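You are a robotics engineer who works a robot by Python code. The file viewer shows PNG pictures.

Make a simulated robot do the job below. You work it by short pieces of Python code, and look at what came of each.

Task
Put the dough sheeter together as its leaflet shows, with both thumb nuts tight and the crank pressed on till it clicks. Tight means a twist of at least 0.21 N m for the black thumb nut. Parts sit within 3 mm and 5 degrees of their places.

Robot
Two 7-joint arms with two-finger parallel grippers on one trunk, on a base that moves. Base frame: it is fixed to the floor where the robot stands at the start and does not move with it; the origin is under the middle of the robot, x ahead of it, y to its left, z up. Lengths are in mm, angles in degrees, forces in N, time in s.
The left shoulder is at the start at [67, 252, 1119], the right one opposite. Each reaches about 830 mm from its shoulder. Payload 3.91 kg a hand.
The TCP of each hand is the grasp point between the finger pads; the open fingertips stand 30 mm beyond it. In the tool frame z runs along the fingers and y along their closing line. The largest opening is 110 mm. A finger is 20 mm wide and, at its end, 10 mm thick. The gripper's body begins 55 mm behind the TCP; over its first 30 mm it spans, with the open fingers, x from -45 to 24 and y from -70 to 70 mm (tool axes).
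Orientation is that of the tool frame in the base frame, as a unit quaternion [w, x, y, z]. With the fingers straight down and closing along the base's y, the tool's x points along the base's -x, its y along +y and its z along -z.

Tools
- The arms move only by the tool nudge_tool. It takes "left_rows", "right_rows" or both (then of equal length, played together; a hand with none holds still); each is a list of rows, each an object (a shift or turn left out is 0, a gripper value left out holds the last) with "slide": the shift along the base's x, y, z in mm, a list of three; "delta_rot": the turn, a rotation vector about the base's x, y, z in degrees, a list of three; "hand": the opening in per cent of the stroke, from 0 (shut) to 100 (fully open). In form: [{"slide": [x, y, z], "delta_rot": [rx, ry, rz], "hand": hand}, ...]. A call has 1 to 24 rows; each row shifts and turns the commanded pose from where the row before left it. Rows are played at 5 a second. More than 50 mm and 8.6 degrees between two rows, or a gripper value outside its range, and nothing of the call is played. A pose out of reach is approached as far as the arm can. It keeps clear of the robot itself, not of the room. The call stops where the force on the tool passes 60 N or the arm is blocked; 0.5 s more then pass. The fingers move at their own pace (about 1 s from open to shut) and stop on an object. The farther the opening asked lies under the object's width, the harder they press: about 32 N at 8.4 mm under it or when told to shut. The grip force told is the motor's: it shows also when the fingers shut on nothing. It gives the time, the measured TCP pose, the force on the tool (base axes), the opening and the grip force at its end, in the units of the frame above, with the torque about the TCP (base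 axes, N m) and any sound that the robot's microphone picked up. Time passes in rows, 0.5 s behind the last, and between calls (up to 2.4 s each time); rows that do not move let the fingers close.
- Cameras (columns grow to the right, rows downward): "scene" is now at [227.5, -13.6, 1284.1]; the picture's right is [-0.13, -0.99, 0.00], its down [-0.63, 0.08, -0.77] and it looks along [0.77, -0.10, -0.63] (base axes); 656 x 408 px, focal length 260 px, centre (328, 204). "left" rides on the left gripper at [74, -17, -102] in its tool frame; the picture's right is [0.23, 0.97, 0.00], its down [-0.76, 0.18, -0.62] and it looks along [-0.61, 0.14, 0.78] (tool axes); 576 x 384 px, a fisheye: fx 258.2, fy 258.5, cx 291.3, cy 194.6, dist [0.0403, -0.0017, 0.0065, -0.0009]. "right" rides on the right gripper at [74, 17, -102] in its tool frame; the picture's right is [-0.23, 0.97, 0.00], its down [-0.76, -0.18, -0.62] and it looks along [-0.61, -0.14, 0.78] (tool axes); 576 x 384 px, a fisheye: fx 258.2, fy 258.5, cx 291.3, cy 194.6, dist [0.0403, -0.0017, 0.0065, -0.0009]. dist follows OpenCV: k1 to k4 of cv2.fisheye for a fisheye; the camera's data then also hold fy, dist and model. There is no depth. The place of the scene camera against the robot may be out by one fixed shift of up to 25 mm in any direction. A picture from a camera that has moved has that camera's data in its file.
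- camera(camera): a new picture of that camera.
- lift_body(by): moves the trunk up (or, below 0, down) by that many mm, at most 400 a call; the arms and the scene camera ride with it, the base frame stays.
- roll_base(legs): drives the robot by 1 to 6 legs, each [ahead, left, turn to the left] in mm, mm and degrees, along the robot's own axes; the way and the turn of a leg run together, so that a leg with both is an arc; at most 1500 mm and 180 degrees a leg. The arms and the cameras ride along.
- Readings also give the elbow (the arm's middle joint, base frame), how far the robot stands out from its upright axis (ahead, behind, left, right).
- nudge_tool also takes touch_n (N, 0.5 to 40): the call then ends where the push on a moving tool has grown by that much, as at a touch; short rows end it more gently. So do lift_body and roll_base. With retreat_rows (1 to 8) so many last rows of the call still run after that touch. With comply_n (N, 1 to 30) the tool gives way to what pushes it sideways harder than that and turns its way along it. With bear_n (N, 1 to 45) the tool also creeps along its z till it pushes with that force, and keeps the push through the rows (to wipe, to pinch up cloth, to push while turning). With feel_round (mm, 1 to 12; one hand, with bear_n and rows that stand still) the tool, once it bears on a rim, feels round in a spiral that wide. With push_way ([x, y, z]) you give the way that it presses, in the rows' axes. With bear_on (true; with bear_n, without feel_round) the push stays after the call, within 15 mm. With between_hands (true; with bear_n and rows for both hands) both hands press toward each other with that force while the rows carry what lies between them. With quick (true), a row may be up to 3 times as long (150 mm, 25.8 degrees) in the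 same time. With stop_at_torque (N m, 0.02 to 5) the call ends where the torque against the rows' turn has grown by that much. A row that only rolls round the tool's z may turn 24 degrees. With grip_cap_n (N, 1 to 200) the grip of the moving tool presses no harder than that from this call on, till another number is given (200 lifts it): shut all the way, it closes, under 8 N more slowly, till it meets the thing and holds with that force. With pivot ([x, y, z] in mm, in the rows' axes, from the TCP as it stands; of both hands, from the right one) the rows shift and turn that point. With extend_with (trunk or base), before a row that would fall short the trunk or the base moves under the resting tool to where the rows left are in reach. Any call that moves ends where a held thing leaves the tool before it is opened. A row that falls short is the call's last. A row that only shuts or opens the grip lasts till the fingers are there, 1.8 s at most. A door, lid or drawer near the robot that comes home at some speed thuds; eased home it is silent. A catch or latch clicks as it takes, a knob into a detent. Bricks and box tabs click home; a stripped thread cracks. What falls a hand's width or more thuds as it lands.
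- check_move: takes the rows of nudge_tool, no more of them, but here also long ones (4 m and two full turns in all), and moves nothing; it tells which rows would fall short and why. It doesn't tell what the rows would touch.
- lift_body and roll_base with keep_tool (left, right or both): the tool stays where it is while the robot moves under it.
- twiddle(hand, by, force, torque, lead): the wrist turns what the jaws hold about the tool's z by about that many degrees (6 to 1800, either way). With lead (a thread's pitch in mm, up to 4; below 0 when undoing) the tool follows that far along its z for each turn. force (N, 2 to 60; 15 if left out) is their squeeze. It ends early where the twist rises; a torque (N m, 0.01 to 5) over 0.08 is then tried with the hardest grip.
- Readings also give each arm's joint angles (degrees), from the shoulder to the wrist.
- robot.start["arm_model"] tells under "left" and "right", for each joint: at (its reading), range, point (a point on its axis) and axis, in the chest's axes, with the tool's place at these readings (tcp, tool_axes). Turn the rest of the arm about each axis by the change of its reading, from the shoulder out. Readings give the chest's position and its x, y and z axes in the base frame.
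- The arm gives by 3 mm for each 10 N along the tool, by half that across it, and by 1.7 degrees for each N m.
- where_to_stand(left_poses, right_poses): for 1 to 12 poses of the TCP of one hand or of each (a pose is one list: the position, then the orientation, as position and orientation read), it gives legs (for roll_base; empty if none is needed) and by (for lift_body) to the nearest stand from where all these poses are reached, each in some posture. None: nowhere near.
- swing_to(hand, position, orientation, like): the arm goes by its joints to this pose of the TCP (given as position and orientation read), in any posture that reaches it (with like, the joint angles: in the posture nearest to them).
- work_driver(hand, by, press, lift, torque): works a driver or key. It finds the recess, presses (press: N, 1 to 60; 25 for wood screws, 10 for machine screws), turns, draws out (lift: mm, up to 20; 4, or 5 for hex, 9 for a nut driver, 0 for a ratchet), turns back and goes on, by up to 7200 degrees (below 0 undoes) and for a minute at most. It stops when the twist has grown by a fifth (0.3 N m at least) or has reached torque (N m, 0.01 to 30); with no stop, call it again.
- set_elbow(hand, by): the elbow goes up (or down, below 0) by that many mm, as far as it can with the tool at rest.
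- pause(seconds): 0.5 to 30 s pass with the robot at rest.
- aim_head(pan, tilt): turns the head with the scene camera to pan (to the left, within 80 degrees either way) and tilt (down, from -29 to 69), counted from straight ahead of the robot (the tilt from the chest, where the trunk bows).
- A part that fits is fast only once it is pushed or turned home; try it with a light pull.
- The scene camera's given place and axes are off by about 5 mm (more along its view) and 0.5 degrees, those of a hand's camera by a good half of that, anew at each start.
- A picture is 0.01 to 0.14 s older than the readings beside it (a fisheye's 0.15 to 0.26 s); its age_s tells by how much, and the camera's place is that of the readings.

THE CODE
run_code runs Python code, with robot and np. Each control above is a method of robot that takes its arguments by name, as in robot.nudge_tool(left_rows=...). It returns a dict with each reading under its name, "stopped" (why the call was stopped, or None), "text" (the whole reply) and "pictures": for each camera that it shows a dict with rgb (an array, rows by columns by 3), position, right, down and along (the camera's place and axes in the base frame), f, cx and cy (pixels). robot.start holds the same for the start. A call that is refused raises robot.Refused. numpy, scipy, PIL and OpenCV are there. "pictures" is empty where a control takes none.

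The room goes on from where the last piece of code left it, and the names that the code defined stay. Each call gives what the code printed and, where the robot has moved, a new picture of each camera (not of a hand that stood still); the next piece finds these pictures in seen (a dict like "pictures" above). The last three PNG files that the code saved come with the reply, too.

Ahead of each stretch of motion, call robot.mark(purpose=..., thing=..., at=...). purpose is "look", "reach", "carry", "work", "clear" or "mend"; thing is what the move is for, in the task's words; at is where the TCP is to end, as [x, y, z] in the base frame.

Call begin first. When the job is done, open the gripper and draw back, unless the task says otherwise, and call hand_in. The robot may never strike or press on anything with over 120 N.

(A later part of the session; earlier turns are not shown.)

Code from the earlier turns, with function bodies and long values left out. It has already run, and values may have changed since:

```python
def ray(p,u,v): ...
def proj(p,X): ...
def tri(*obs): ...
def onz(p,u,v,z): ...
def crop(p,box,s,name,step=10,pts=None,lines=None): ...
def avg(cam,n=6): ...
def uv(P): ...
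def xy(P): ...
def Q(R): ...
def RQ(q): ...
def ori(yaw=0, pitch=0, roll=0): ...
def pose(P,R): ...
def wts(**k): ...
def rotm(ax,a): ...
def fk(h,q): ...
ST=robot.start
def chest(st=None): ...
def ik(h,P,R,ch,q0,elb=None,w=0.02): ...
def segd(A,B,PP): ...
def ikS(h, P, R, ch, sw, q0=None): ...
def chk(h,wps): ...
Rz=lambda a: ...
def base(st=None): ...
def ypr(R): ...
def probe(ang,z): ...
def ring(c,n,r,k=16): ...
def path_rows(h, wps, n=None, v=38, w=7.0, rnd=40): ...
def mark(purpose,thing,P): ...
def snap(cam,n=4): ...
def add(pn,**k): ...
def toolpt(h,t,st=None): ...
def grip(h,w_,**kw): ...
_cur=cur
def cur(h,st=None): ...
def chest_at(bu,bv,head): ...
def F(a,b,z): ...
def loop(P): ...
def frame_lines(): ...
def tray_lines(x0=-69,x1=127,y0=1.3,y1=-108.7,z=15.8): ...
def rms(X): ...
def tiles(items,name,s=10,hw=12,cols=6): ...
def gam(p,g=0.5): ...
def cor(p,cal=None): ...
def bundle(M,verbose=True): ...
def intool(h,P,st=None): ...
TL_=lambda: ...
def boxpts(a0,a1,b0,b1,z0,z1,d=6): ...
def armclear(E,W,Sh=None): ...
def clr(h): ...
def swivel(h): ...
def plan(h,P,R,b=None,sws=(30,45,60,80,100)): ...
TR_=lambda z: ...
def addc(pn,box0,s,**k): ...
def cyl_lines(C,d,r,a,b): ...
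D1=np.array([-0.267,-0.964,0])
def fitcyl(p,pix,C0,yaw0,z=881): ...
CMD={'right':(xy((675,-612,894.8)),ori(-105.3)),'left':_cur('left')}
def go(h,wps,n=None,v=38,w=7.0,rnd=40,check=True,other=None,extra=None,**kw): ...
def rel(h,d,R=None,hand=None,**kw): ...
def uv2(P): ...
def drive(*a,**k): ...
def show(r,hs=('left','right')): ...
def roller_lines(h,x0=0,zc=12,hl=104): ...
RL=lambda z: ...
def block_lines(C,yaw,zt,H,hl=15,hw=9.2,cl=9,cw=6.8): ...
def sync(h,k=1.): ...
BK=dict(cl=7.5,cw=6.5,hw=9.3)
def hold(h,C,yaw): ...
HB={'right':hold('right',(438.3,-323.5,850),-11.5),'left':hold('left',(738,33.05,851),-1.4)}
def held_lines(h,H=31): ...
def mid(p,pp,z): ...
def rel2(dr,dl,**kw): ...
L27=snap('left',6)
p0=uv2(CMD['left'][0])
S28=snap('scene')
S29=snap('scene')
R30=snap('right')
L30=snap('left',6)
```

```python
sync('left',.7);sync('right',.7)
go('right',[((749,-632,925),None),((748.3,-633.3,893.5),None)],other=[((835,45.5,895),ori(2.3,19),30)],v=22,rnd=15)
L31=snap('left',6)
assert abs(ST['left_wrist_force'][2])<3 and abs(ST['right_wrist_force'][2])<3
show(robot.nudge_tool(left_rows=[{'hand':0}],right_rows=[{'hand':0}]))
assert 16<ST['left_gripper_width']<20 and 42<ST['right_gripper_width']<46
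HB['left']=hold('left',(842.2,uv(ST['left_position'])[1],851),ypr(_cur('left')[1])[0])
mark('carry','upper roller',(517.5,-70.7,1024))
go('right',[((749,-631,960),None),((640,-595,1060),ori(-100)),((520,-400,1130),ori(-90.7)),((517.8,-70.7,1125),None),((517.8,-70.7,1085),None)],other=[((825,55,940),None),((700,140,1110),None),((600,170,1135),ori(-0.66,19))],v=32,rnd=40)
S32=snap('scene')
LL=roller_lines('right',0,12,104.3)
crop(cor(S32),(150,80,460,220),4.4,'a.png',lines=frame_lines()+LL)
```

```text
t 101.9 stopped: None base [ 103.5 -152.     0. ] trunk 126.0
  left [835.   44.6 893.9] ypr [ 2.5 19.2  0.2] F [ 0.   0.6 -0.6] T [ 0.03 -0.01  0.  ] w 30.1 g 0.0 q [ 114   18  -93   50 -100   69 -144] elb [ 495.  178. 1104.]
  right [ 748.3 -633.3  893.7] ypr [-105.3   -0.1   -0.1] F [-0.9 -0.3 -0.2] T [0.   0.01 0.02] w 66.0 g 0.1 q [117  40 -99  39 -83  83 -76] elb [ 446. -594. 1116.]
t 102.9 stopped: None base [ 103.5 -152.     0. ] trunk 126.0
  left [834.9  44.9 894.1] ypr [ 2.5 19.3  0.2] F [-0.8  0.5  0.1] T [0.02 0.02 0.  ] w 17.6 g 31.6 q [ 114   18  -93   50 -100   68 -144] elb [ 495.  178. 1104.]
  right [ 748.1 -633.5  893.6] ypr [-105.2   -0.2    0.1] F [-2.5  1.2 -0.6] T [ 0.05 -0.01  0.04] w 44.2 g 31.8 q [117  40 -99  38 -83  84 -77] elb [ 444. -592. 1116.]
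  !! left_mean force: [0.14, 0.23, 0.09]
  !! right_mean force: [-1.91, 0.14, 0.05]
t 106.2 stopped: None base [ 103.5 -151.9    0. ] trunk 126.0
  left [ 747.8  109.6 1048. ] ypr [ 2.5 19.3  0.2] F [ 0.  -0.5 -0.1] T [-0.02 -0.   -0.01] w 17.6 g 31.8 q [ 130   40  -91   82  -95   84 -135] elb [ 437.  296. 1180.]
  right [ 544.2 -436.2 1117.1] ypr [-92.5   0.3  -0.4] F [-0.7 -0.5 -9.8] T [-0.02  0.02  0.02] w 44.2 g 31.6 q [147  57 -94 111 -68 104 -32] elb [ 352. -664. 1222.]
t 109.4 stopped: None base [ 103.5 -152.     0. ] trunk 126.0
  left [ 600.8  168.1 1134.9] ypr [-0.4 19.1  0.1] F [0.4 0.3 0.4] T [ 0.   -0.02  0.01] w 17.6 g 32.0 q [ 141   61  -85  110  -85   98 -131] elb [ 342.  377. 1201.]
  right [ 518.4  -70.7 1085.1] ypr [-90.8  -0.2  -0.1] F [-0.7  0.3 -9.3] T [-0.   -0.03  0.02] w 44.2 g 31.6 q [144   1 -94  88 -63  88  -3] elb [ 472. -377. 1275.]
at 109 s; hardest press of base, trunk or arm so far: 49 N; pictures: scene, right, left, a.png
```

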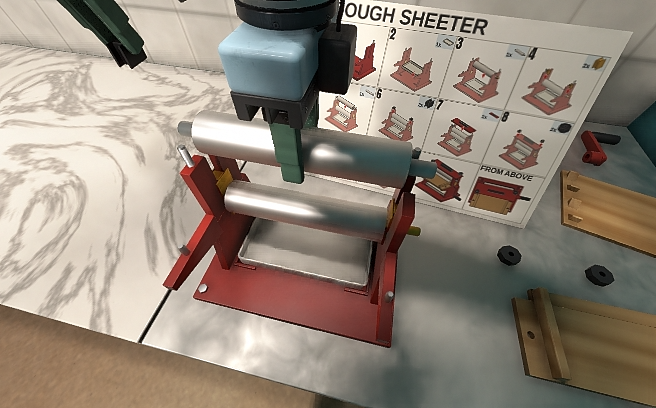

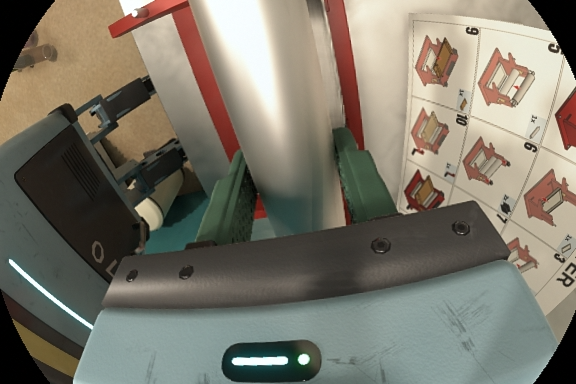

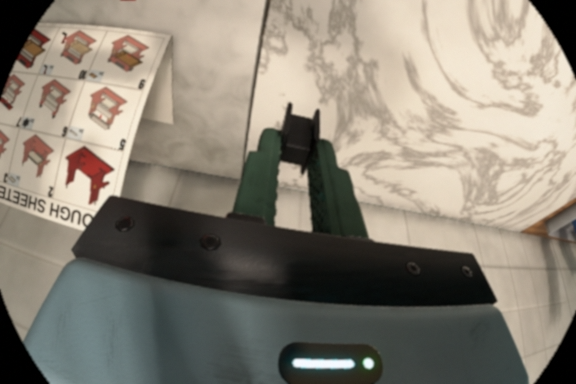

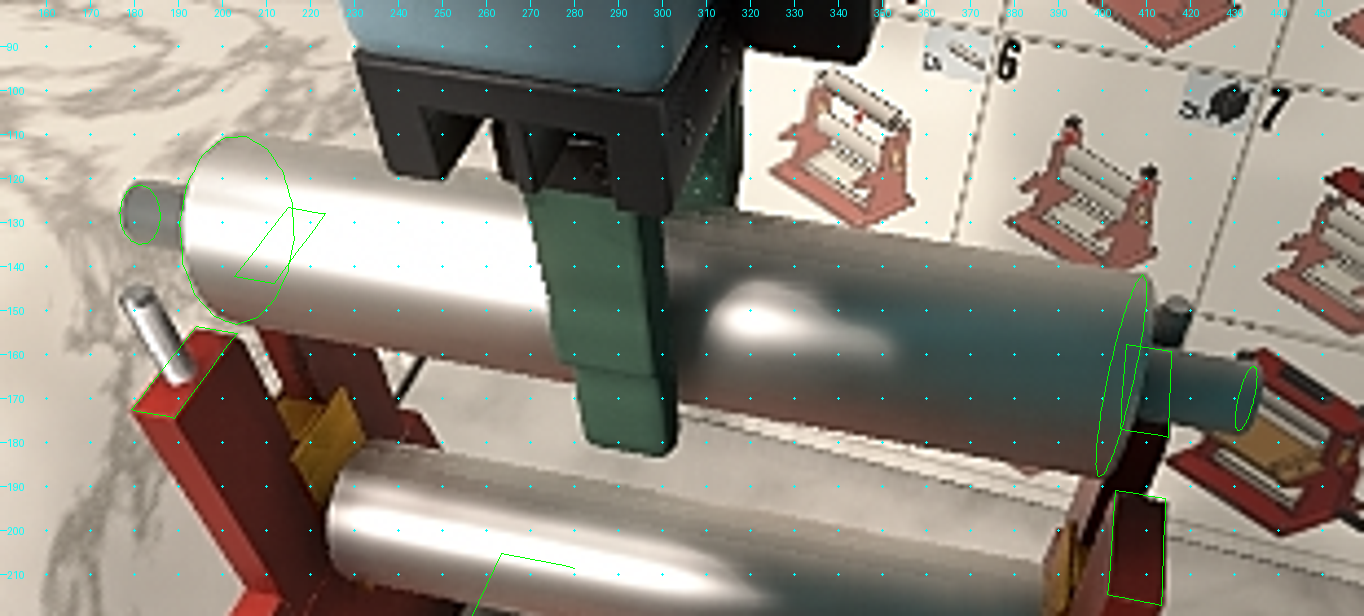

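```python
sync('right',.5)
r=go('right',[((517.2,-70.3,1070),ori(-90.66)),((517.2,-70.3,1019),None)],v=5,rnd=3,touch_n=8,extra=[{},{}])
S33=snap('scene')
crop(cor(S33),(160,120,480,290),4.2,'a.png',lines=RL(1011.5))
```

```text
t 112.9 stopped: stopped in row 15 (right hand): the force on the tool changed by as much as was asked; the commanded pose now lies on the row's line, as far along as the tool got base [ 103.5 -152.     0. ] trunk 126.0
  right [ 517.9  -71.4 1025.2] ypr [-90.6  -0.1  -0.1] F [ 0.9  0.1 -8.8] T [-0.    0.05  0.02] w 44.2 g 32.1 q [140   1 -97  92 -68  83  -1] elb [ 483. -373. 1241.]
at 113 s; hardest press of base, trunk or arm so far: 49 N; pictures: scene, right, a.png
```

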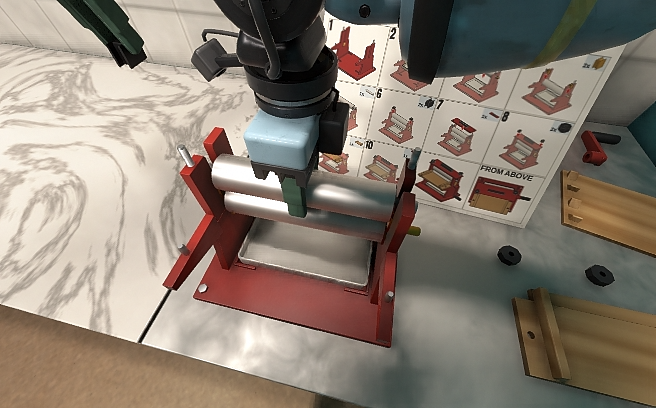

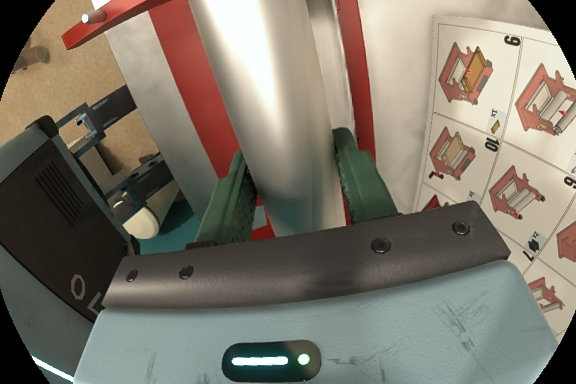

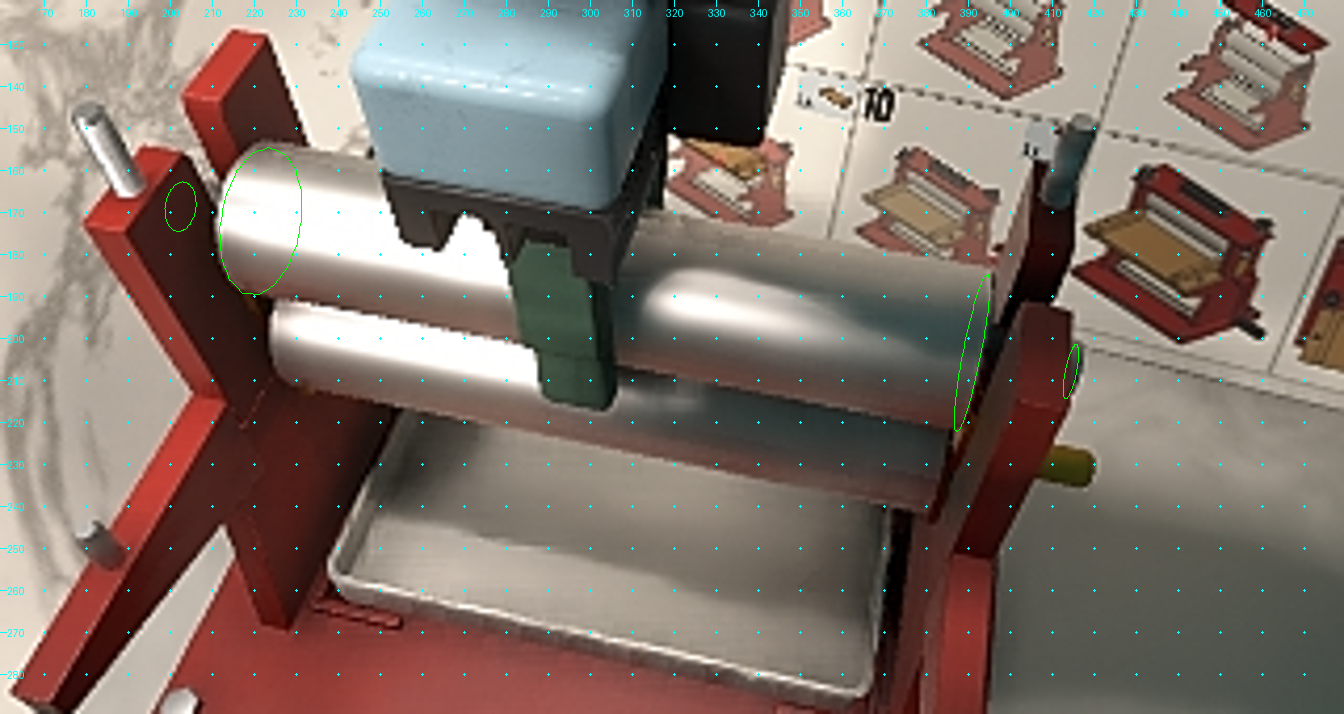

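```python
mark('clear','upper roller',(560,-280,1150))
rel('right',(0,0,-2.5),extra=[{'hand':55},{'hand':55}])
mark('carry','left black block',(509.3,45.5,1063))
go('right',[((517.5,-71,1125),None),((570,-280,1170),ori(-25),40)],other=[((509.3,45.3,1135),None),((509.3,45.3,1096),None)],rnd=25)
L34=snap('left',6);S34=snap('scene')
crop(gam(L34,.7),(265,45,340,185),8,'a.png')
crop(cor(S34),(160,100,240,190),10,'b.png',lines=frame_lines()+held_lines('left',23))
crop(cor(S34),(160,120,480,290),4.2,'c.png',lines=RL(1012.5))
```

```text
t 113.8 stopped: None base [ 103.5 -152.     0. ] trunk 126.0
  right [ 518.   -70.2 1024.7] ypr [-90.7  -0.1  -0.1] F [-0.1  0.4 -0.5] T [-0.02 -0.02  0.  ] w 60.8 g 0.0 q [140   1 -98  92 -68  83  -1] elb [ 479. -378. 1244.]
  !! left_mean force: [-0.04, 0.08, -0.29]
  !! right_mean force: [-0.01, 0.16, -0.18]
t 117.1 stopped: None base [ 103.5 -152.     0. ] trunk 126.0
  left [ 509.7   44.4 1095.7] ypr [-0.4 19.1  0.1] F [ 0.4 -0.6  0.2] T [ 0.02 -0.01  0.  ] w 17.6 g 32.2 q [142  51 -84 131 -82  95 -99] elb [ 385.  341. 1218.]
  right [ 570.6 -280.5 1172.4] ypr [-25.    0.3   0. ] F [-0.3  0.  -0.5] T [-0.02  0.02 -0.03] w 39.4 g 0.0 q [146  30 -86  94 -64 105 -86] elb [ 439. -543. 1267.]
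at 117 s; hardest press of base, trunk or arm so far: 49 N; pictures: scene, right, left, a.png, b.png, c.png
```

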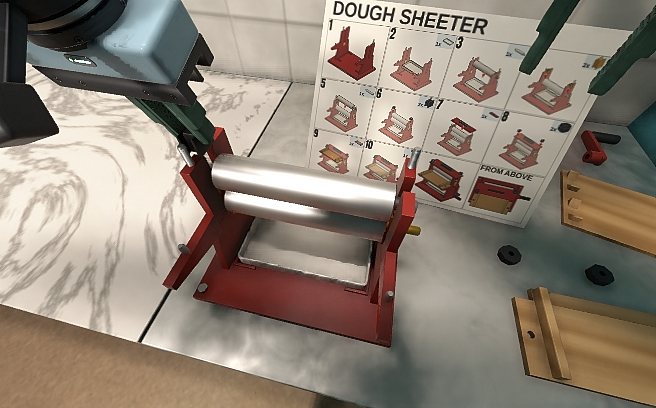

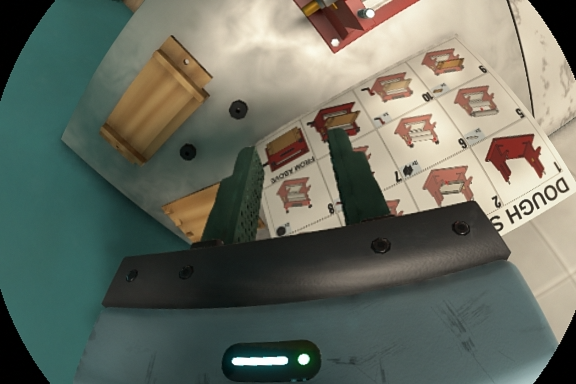

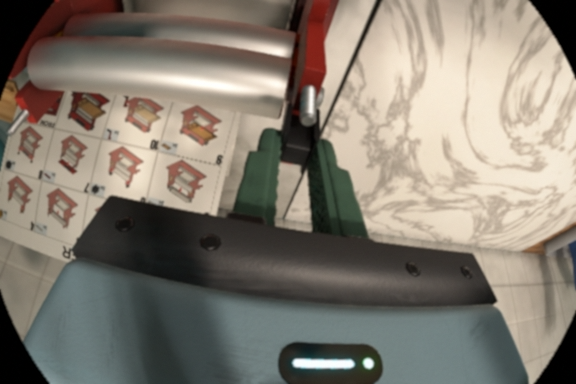

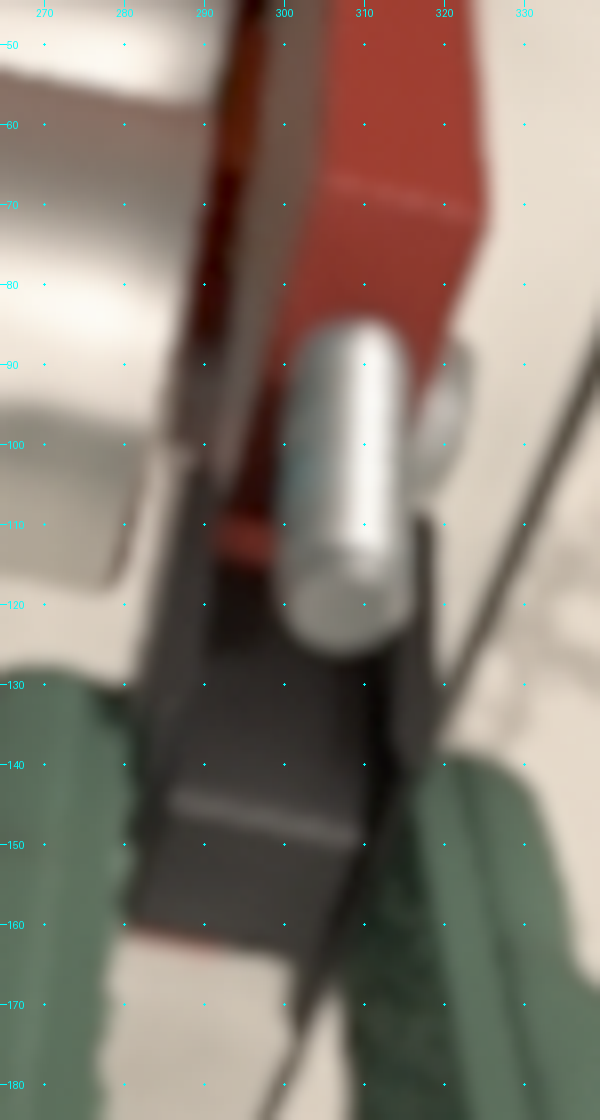

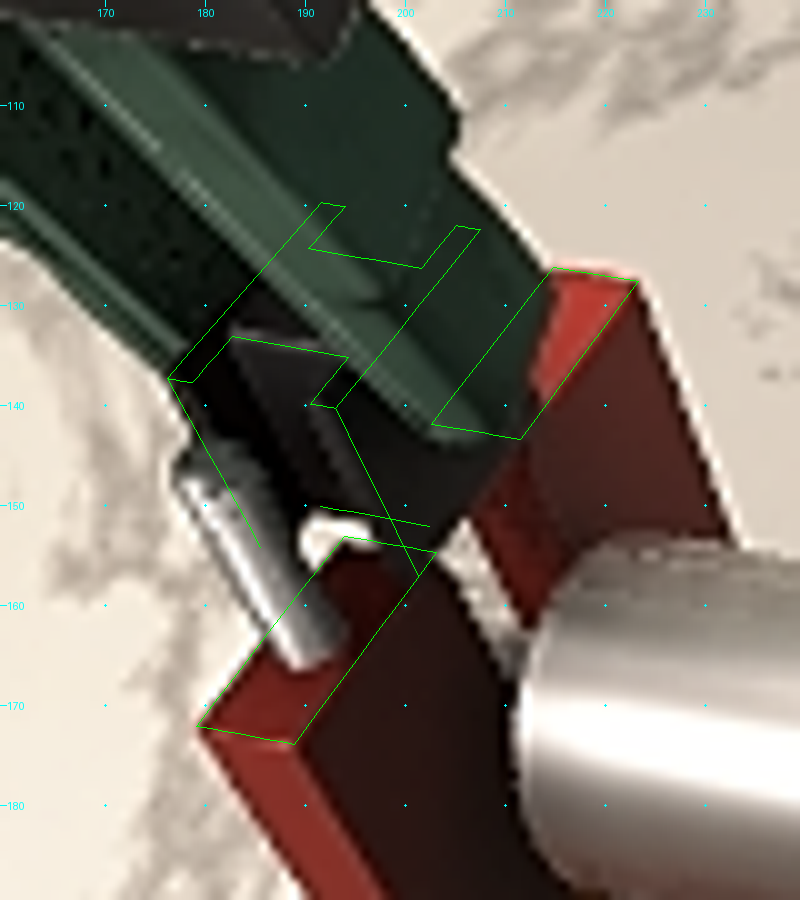

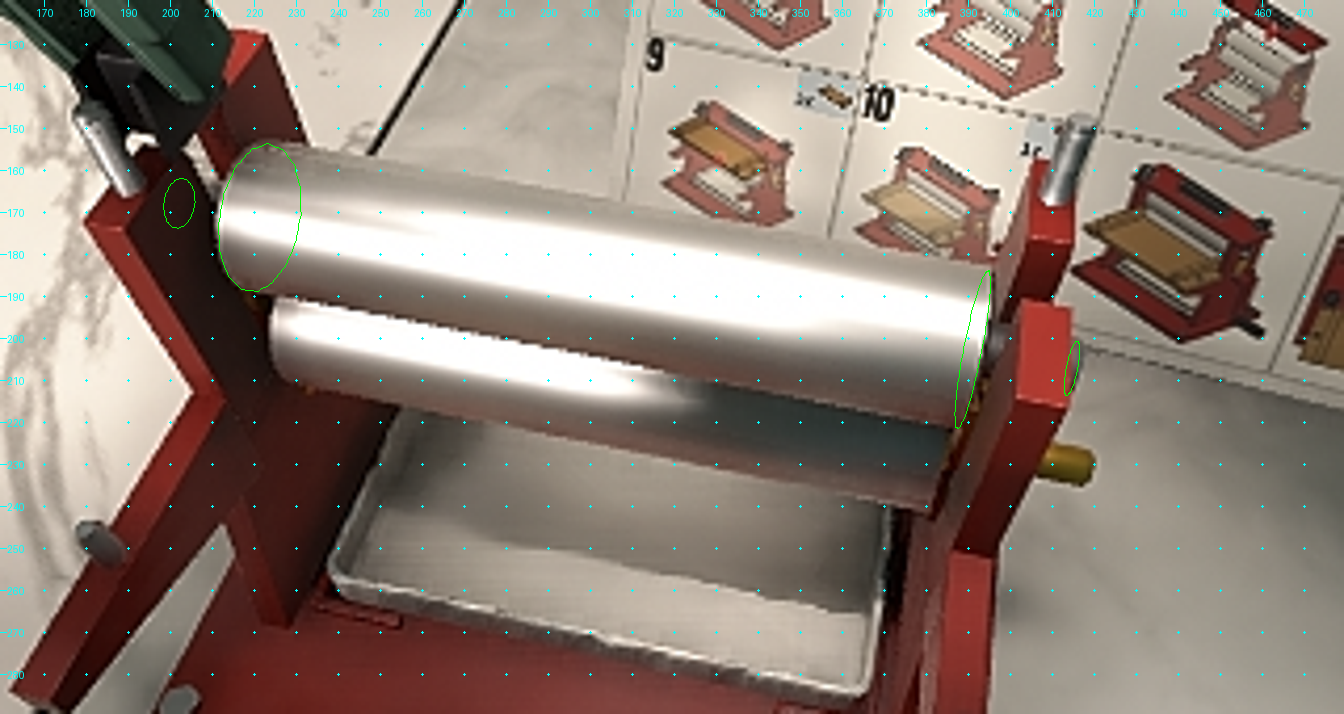

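```python
print('L post',[uv(onz(cor(L34),*q,1048)) for q in [(305,66.2),(326,71.7)]],'blk',mid(L34,[(285.5,143.8),(309.3,148.8),(280,161),(303,165)],1075.6))
p0=uv2(CMD['left'][0])
r=go('left',[(p0+[0.2,0.5,-3],None),(p0+[0.2,0.5,-37],None)],v=4,rnd=1,touch_n=7,extra=[{},{}])
S35=snap('scene');L35=snap('left')
crop(cor(S35),(160,110,260,210),9,'a.png',lines=held_lines('left',23))
crop(gam(L35,.7),(240,70,350,200),7,'b.png')
```

```text
L post [array([ 476.5,   39.3, 1048. ]), array([ 476.6,   50.5, 1048. ])] blk [ 515.05   44.17 1075.6 ]
t 118.3 stopped: stopped in row 4 (left hand): the force on the tool changed by as much as was asked; the commanded pose now lies on the row's line, as far along as the tool got base [ 103.5 -152.     0. ] trunk 126.0
  left [ 510.4   43.9 1093.1] ypr [-0.2 19.2  0.2] F [-1.1  1.   0.7] T [0.   0.01 0.02] w 17.6 g 32.2 q [141  51 -84 132 -82  95 -99] elb [ 387.  341. 1218.]
at 118 s; hardest press of base, trunk or arm so far: 49 N; pictures: scene, left, a.png, b.png
```

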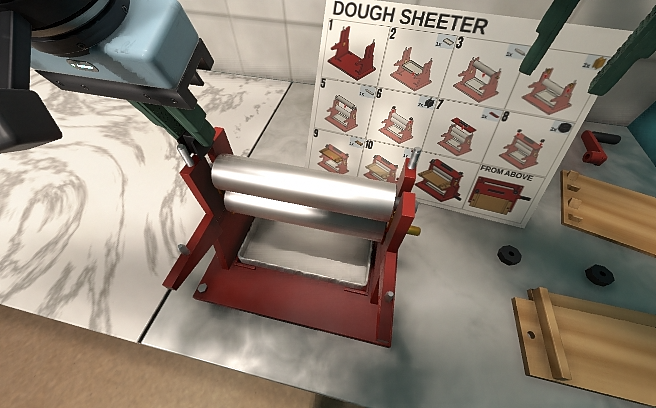

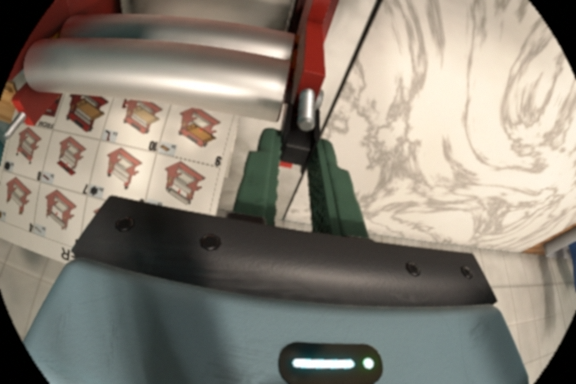

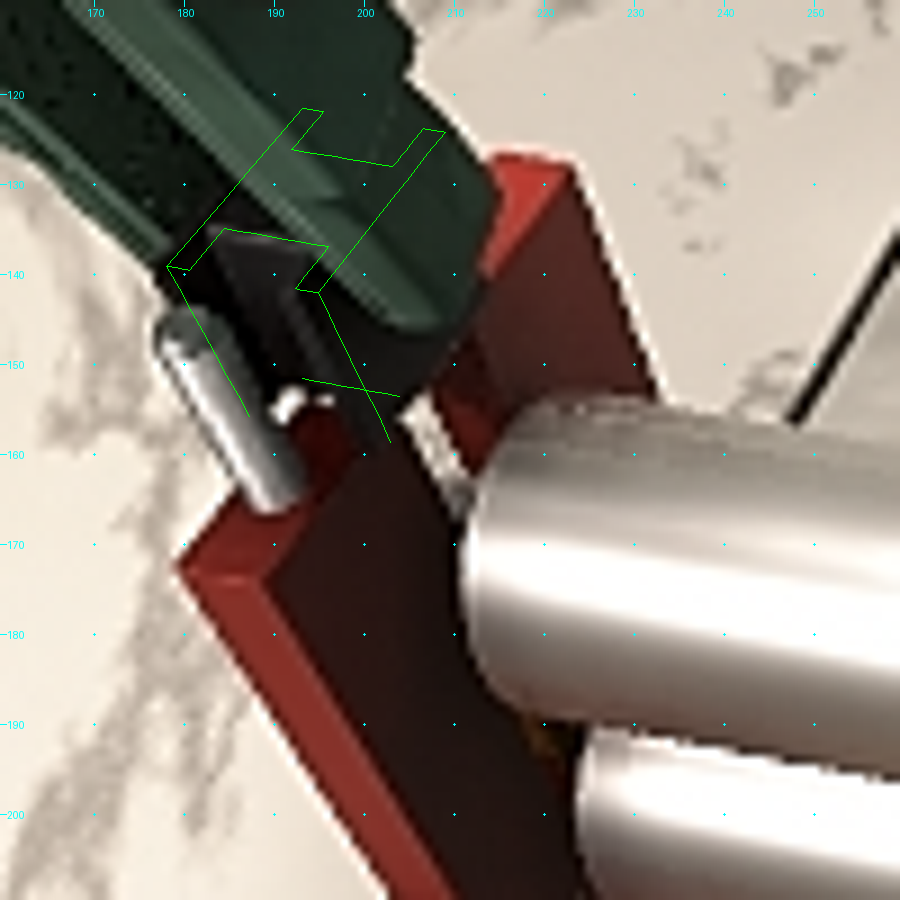

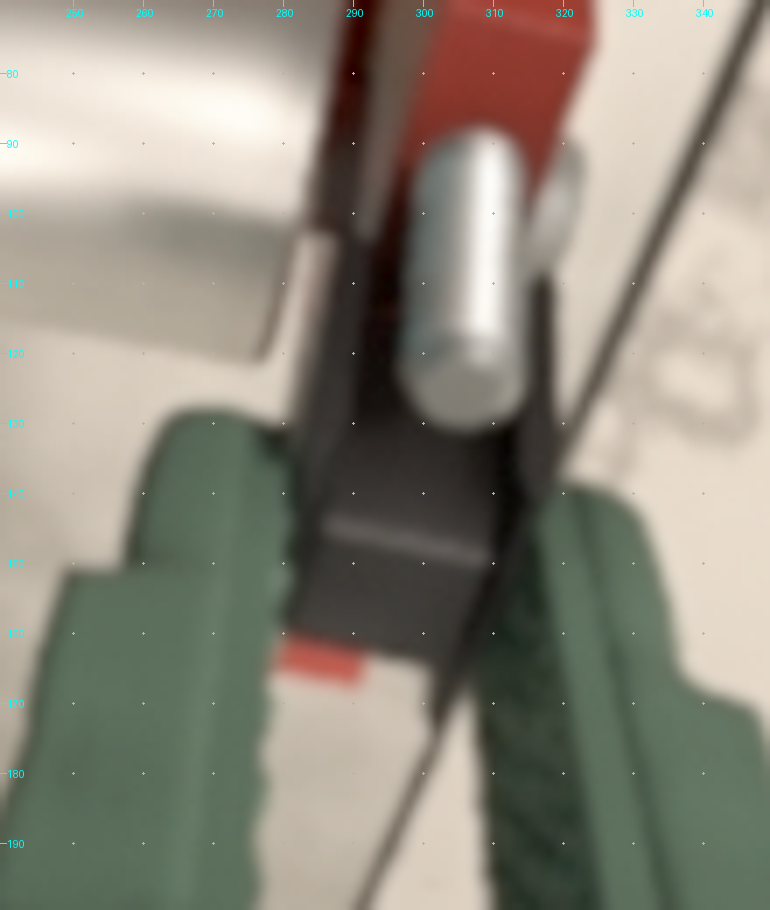

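```python
print('brass: stud',mid(L27,[(306.5,111.5)],1073),'post',mid(L27,[(304.3,60),(325.3,65.5)],1048),'tips',mid(L27,[(289,99.5),(316.5,105)],1049.5),'top',mid(L27,[(285.3,146.3),(308.8,151.3)],1081))
print('black: stud',mid(L35,[(305,125)],1073),'post',mid(L35,[(303,70.3),(324.5,75.5)],1048),'tips',mid(L35,[(289.3,103),(316.3,109)],1049),'top',mid(L35,[(285.5,143.8),(309.3,148.8)],1072.5))
print('black before: stud',mid(L34,[(307,119.7)],1073),'post',mid(L34,[(305,66.2),(326,71.7)],1048),'tips',mid(L34,[(289.3,103),(316.3,109)],1051.6))
R35=snap('right')
crop(gam(L35,.5),(275,85,335,150),14,'a.png');crop(gam(L27,.5),(275,85,335,150),14,'b.png')
```

```text
brass: stud [ 493.46   45.02 1073.  ] post [ 479.58   45.34 1048.  ] tips [ 505.75   45.28 1049.5 ] top [ 512.43   45.09 1081.  ]
black: stud [ 494.3   44.7 1073. ] post [ 479.82   44.87 1048.  ] tips [ 501.58   44.65 1049.  ] top [ 510.31   44.74 1072.5 ]
black before: stud [ 490.98   44.71 1073.  ] post [ 476.57   44.9  1048.  ] tips [ 499.48   44.07 1051.6 ]
at 118 s; hardest press of base, trunk or arm so far: 49 N; pictures: a.png, b.png
```

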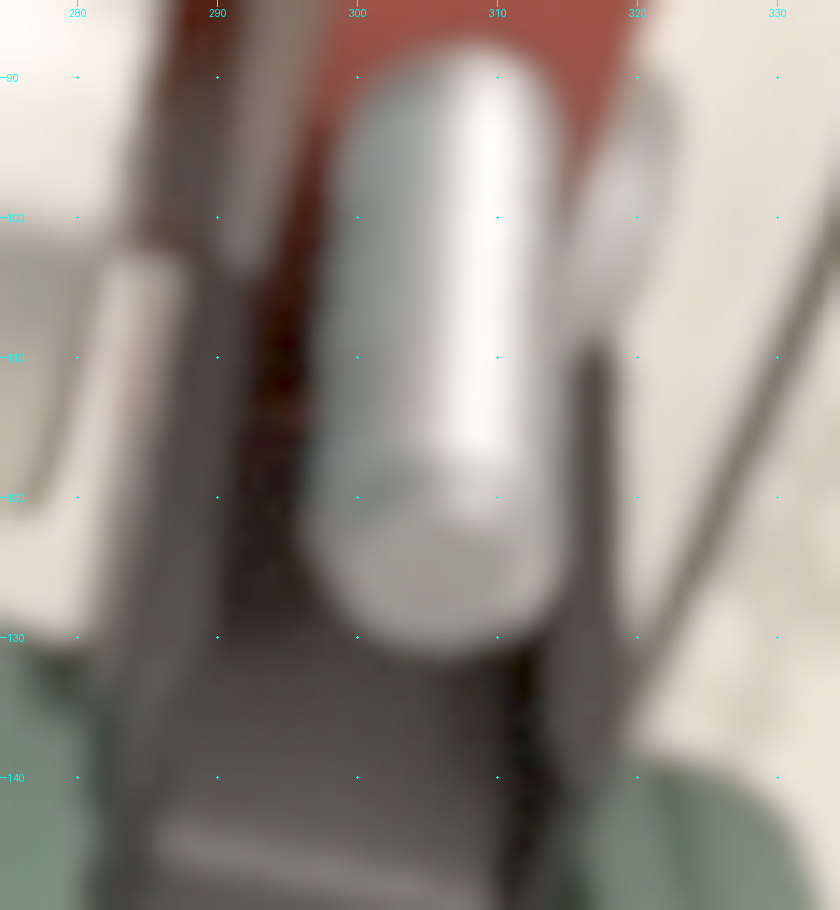

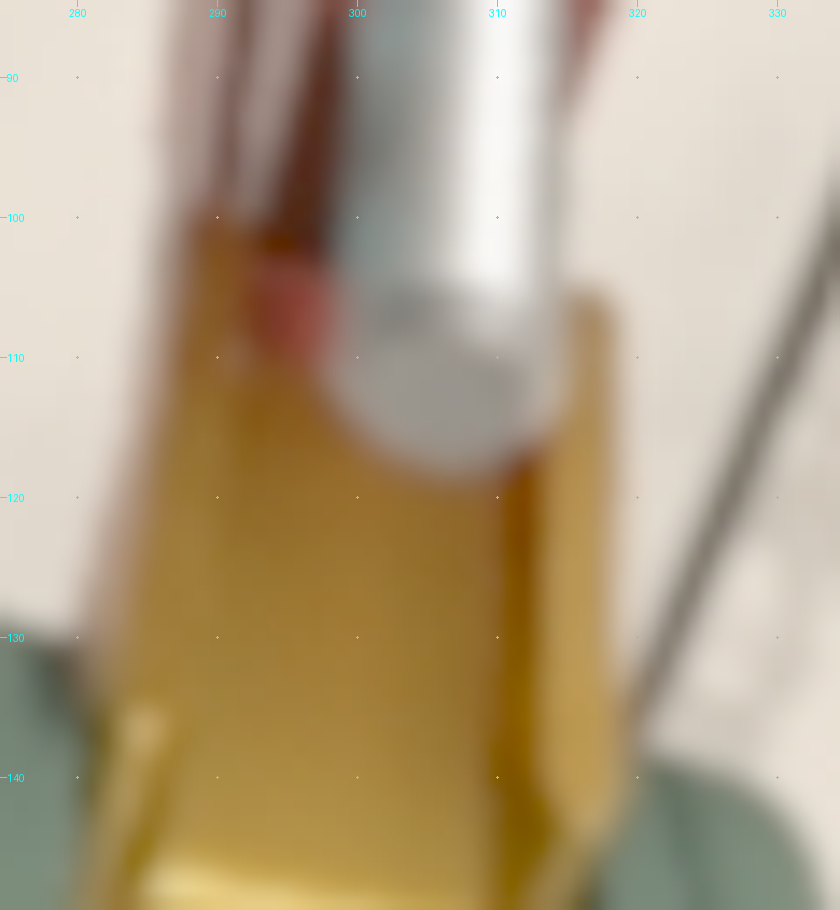

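```python
p0=uv2(CMD['left'][0]);print(p0)
r=go('left',[(p0+[0.7,0.9,-0.5],None),(p0+[0.7,0.9,-34],None)],v=4,rnd=.5,touch_n=7,extra=[{},{}])
S35=snap('scene');L35=snap('left')
crop(cor(S35),(160,110,260,210),9,'a.png',lines=held_lines('left',23))
crop(gam(L35,.6),(260,70,350,180),9,'b.png')
```

```text
[ 509.45   45.67 1093.15]
t 119.5 stopped: stopped in row 3 (left hand): the force on the tool changed by as much as was asked; the commanded pose now lies on the row's line, as far along as the tool got base [ 103.4 -151.9    0. ] trunk 126.0
  left [ 510.1   45.9 1092.8] ypr [-0.3 19.3  0.2] F [0.4 0.2 0.2] T [ 0.01  0.02 -0.01] w 17.6 g 31.8 q [ 141   51  -84  131  -82   95 -100] elb [ 385.  344. 1217.]
at 120 s; hardest press of base, trunk or arm so far: 49 N; pictures: scene, a.png, b.png
```

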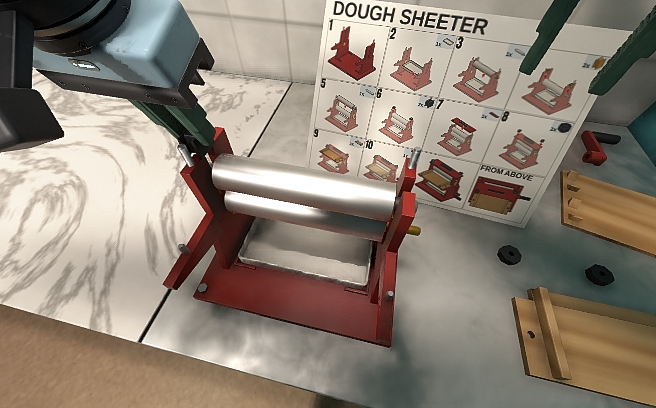

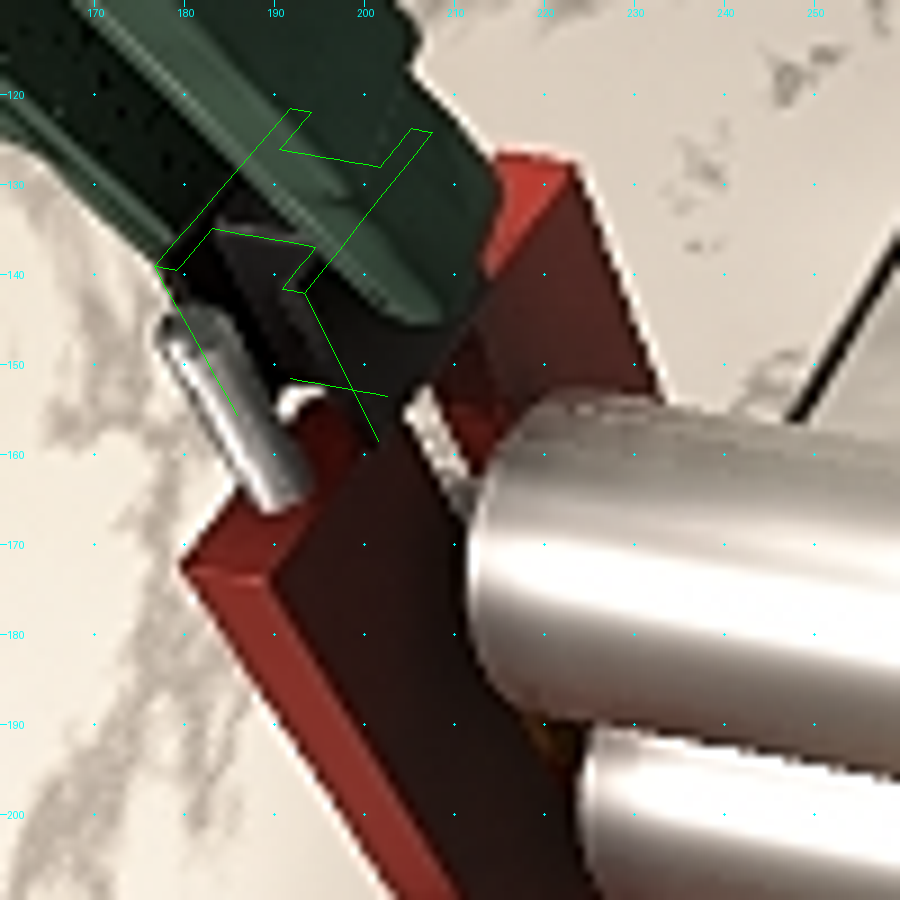

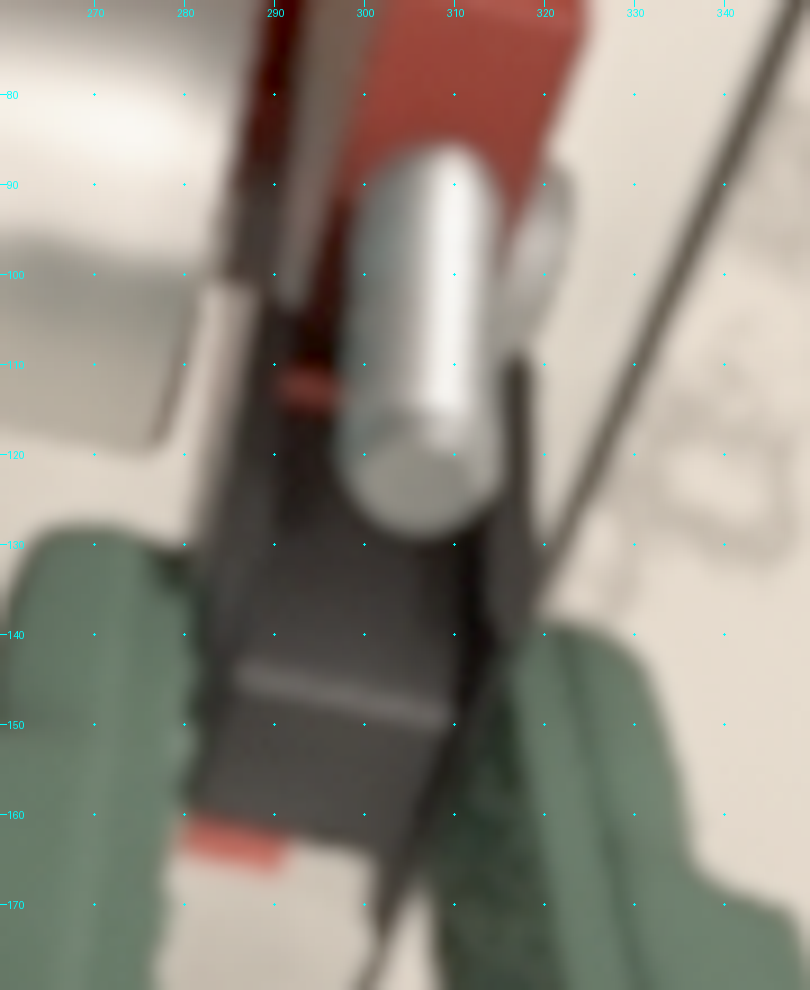

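```python
p0=uv2(CMD['left'][0]);print(p0)
r=go('left',[(p0+[0,-1.7,0.7],None)],extra=[{}])
L35=snap('left')
crop(gam(L35,.6),(260,70,350,180),9,'b.png')
r=rel('left',(0,0,-35),v=4,touch_n=7,extra=[{},{}])
S36=snap('scene');L36=snap('left')
crop(cor(S36),(160,110,260,210),9,'a.png',lines=held_lines('left',23))
crop(gam(L36,.6),(240,70,350,200),7,'c.png')
```

```text
[ 509.73   46.03 1092.65]
t 120.0 stopped: None base [ 103.5 -152.     0. ] trunk 126.0
  left [ 509.    44.8 1093.9] ypr [-0.3 19.3  0.2] F [-0.4 -0.1 -0.1] T [ 0.01  0.01 -0.05] w 17.6 g 32.0 q [141  51 -84 131 -82  96 -99] elb [ 387.  340. 1216.]
t 121.5 stopped: stopped in row 5 (left hand): the force on the tool changed by as much as was asked; the commanded pose now lies on the row's line, as far along as the tool got base [ 103.5 -152.     0. ] trunk 127.0
  left [ 512.1   45.1 1088.3] ypr [-0.3 19.3  0.2] F [ 3.  -0.9  0.5] T [ 0.   -0.08  0.01] w 17.6 g 31.9 q [140  51 -84 132 -83  95 -99] elb [ 387.  345. 1211.]
at 121 s; hardest press of base, trunk or arm so far: 49 N; pictures: scene, left, b.png, a.png, c.png
```

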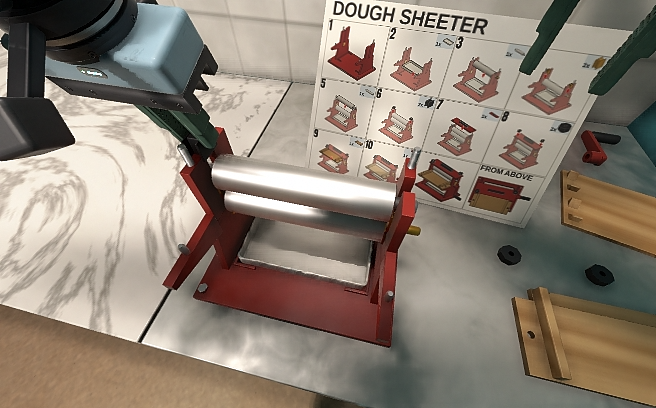

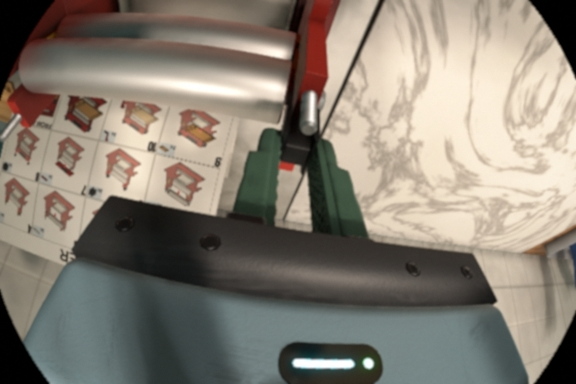

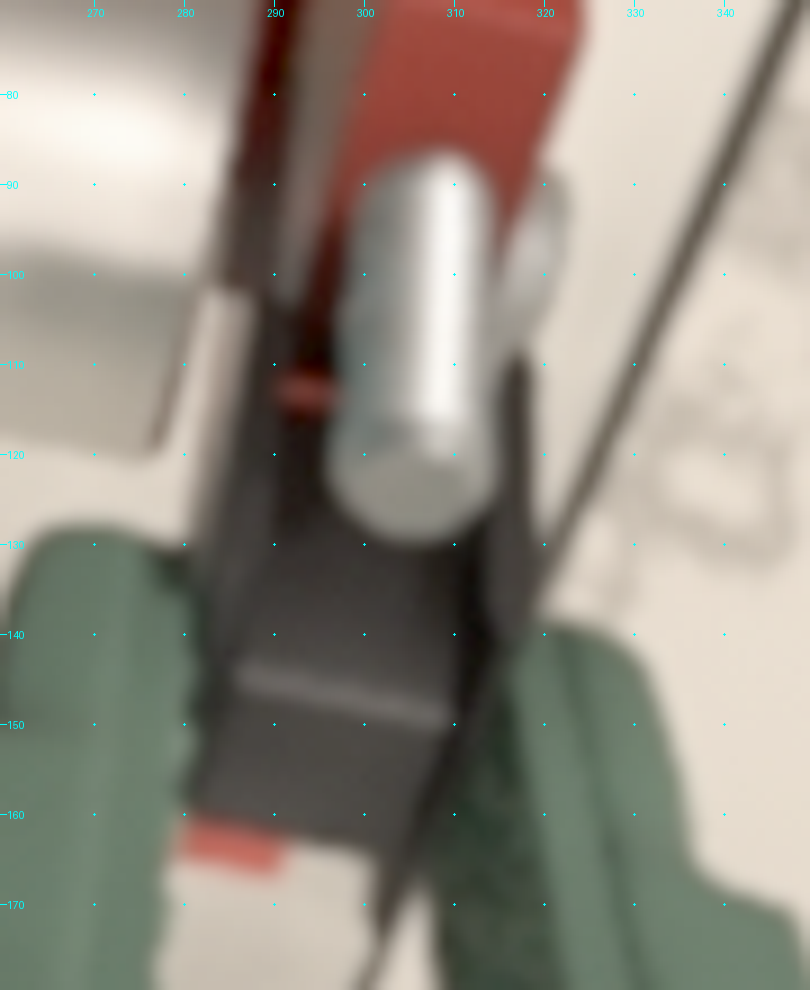

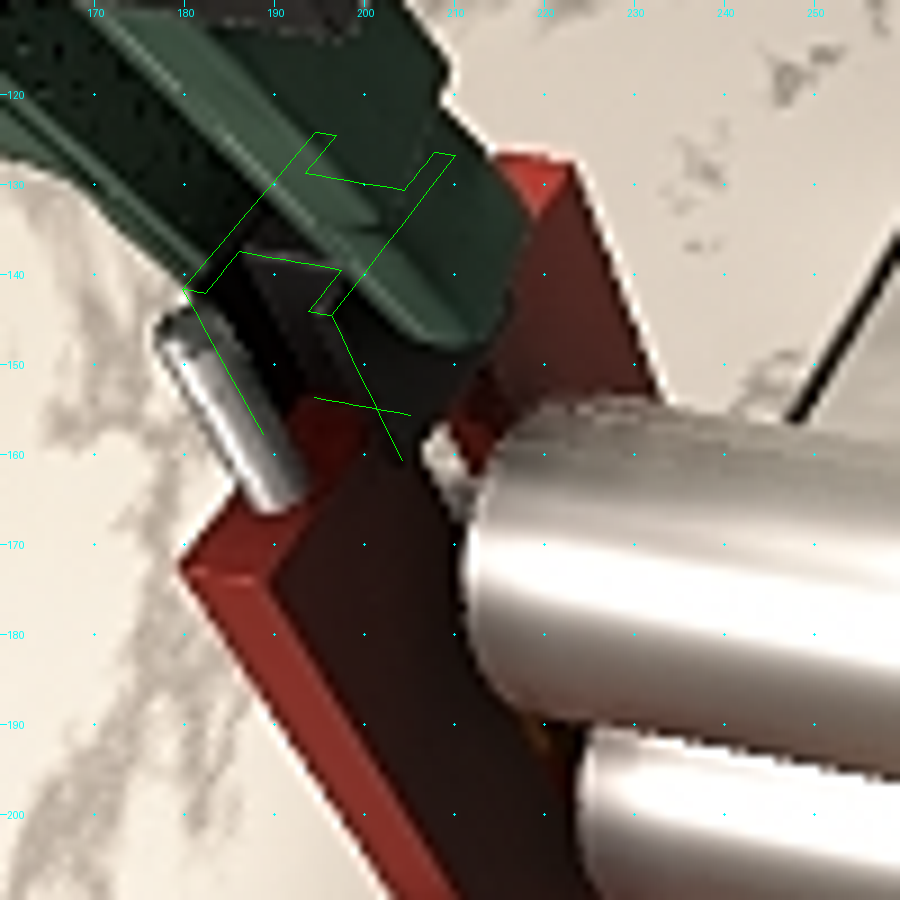

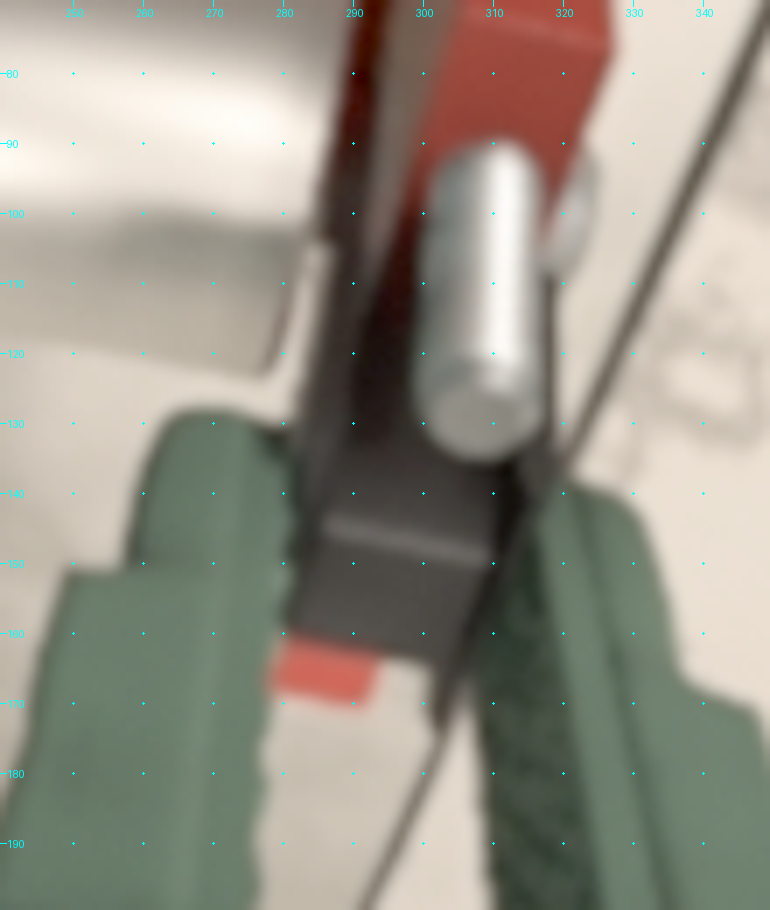

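```python
p0=uv2(CMD['left'][0]);print(p0)
r=go('left',[(p0+[2.6,0,-1.5],None),(p0+[2.6,0,-29],None)],v=4,rnd=.5,touch_n=7,extra=[{},{}])
S36=snap('scene');L36=snap('left')
crop(cor(S36),(160,110,260,210),9,'a.png',lines=held_lines('left',23))
crop(gam(L36,.6),(240,70,350,200),7,'c.png')
```

```text
[ 509.73   44.33 1088.48]
t 123.7 stopped: stopped in row 9 (left hand): the force on the tool changed by as much as was asked; the commanded pose now lies on the row's line, as far along as the tool got base [ 103.5 -152.     0. ] trunk 127.0
  left [ 512.6   44.4 1066. ] ypr [-0.3 19.3  0.2] F [0.7 0.5 0.8] T [ 0.02 -0.01  0.01] w 17.6 g 32.1 q [137  51 -85 133 -87  94 -98] elb [ 388.  343. 1200.]
at 124 s; hardest press of base, trunk or arm so far: 49 N; pictures: scene, left, a.png, c.png
```

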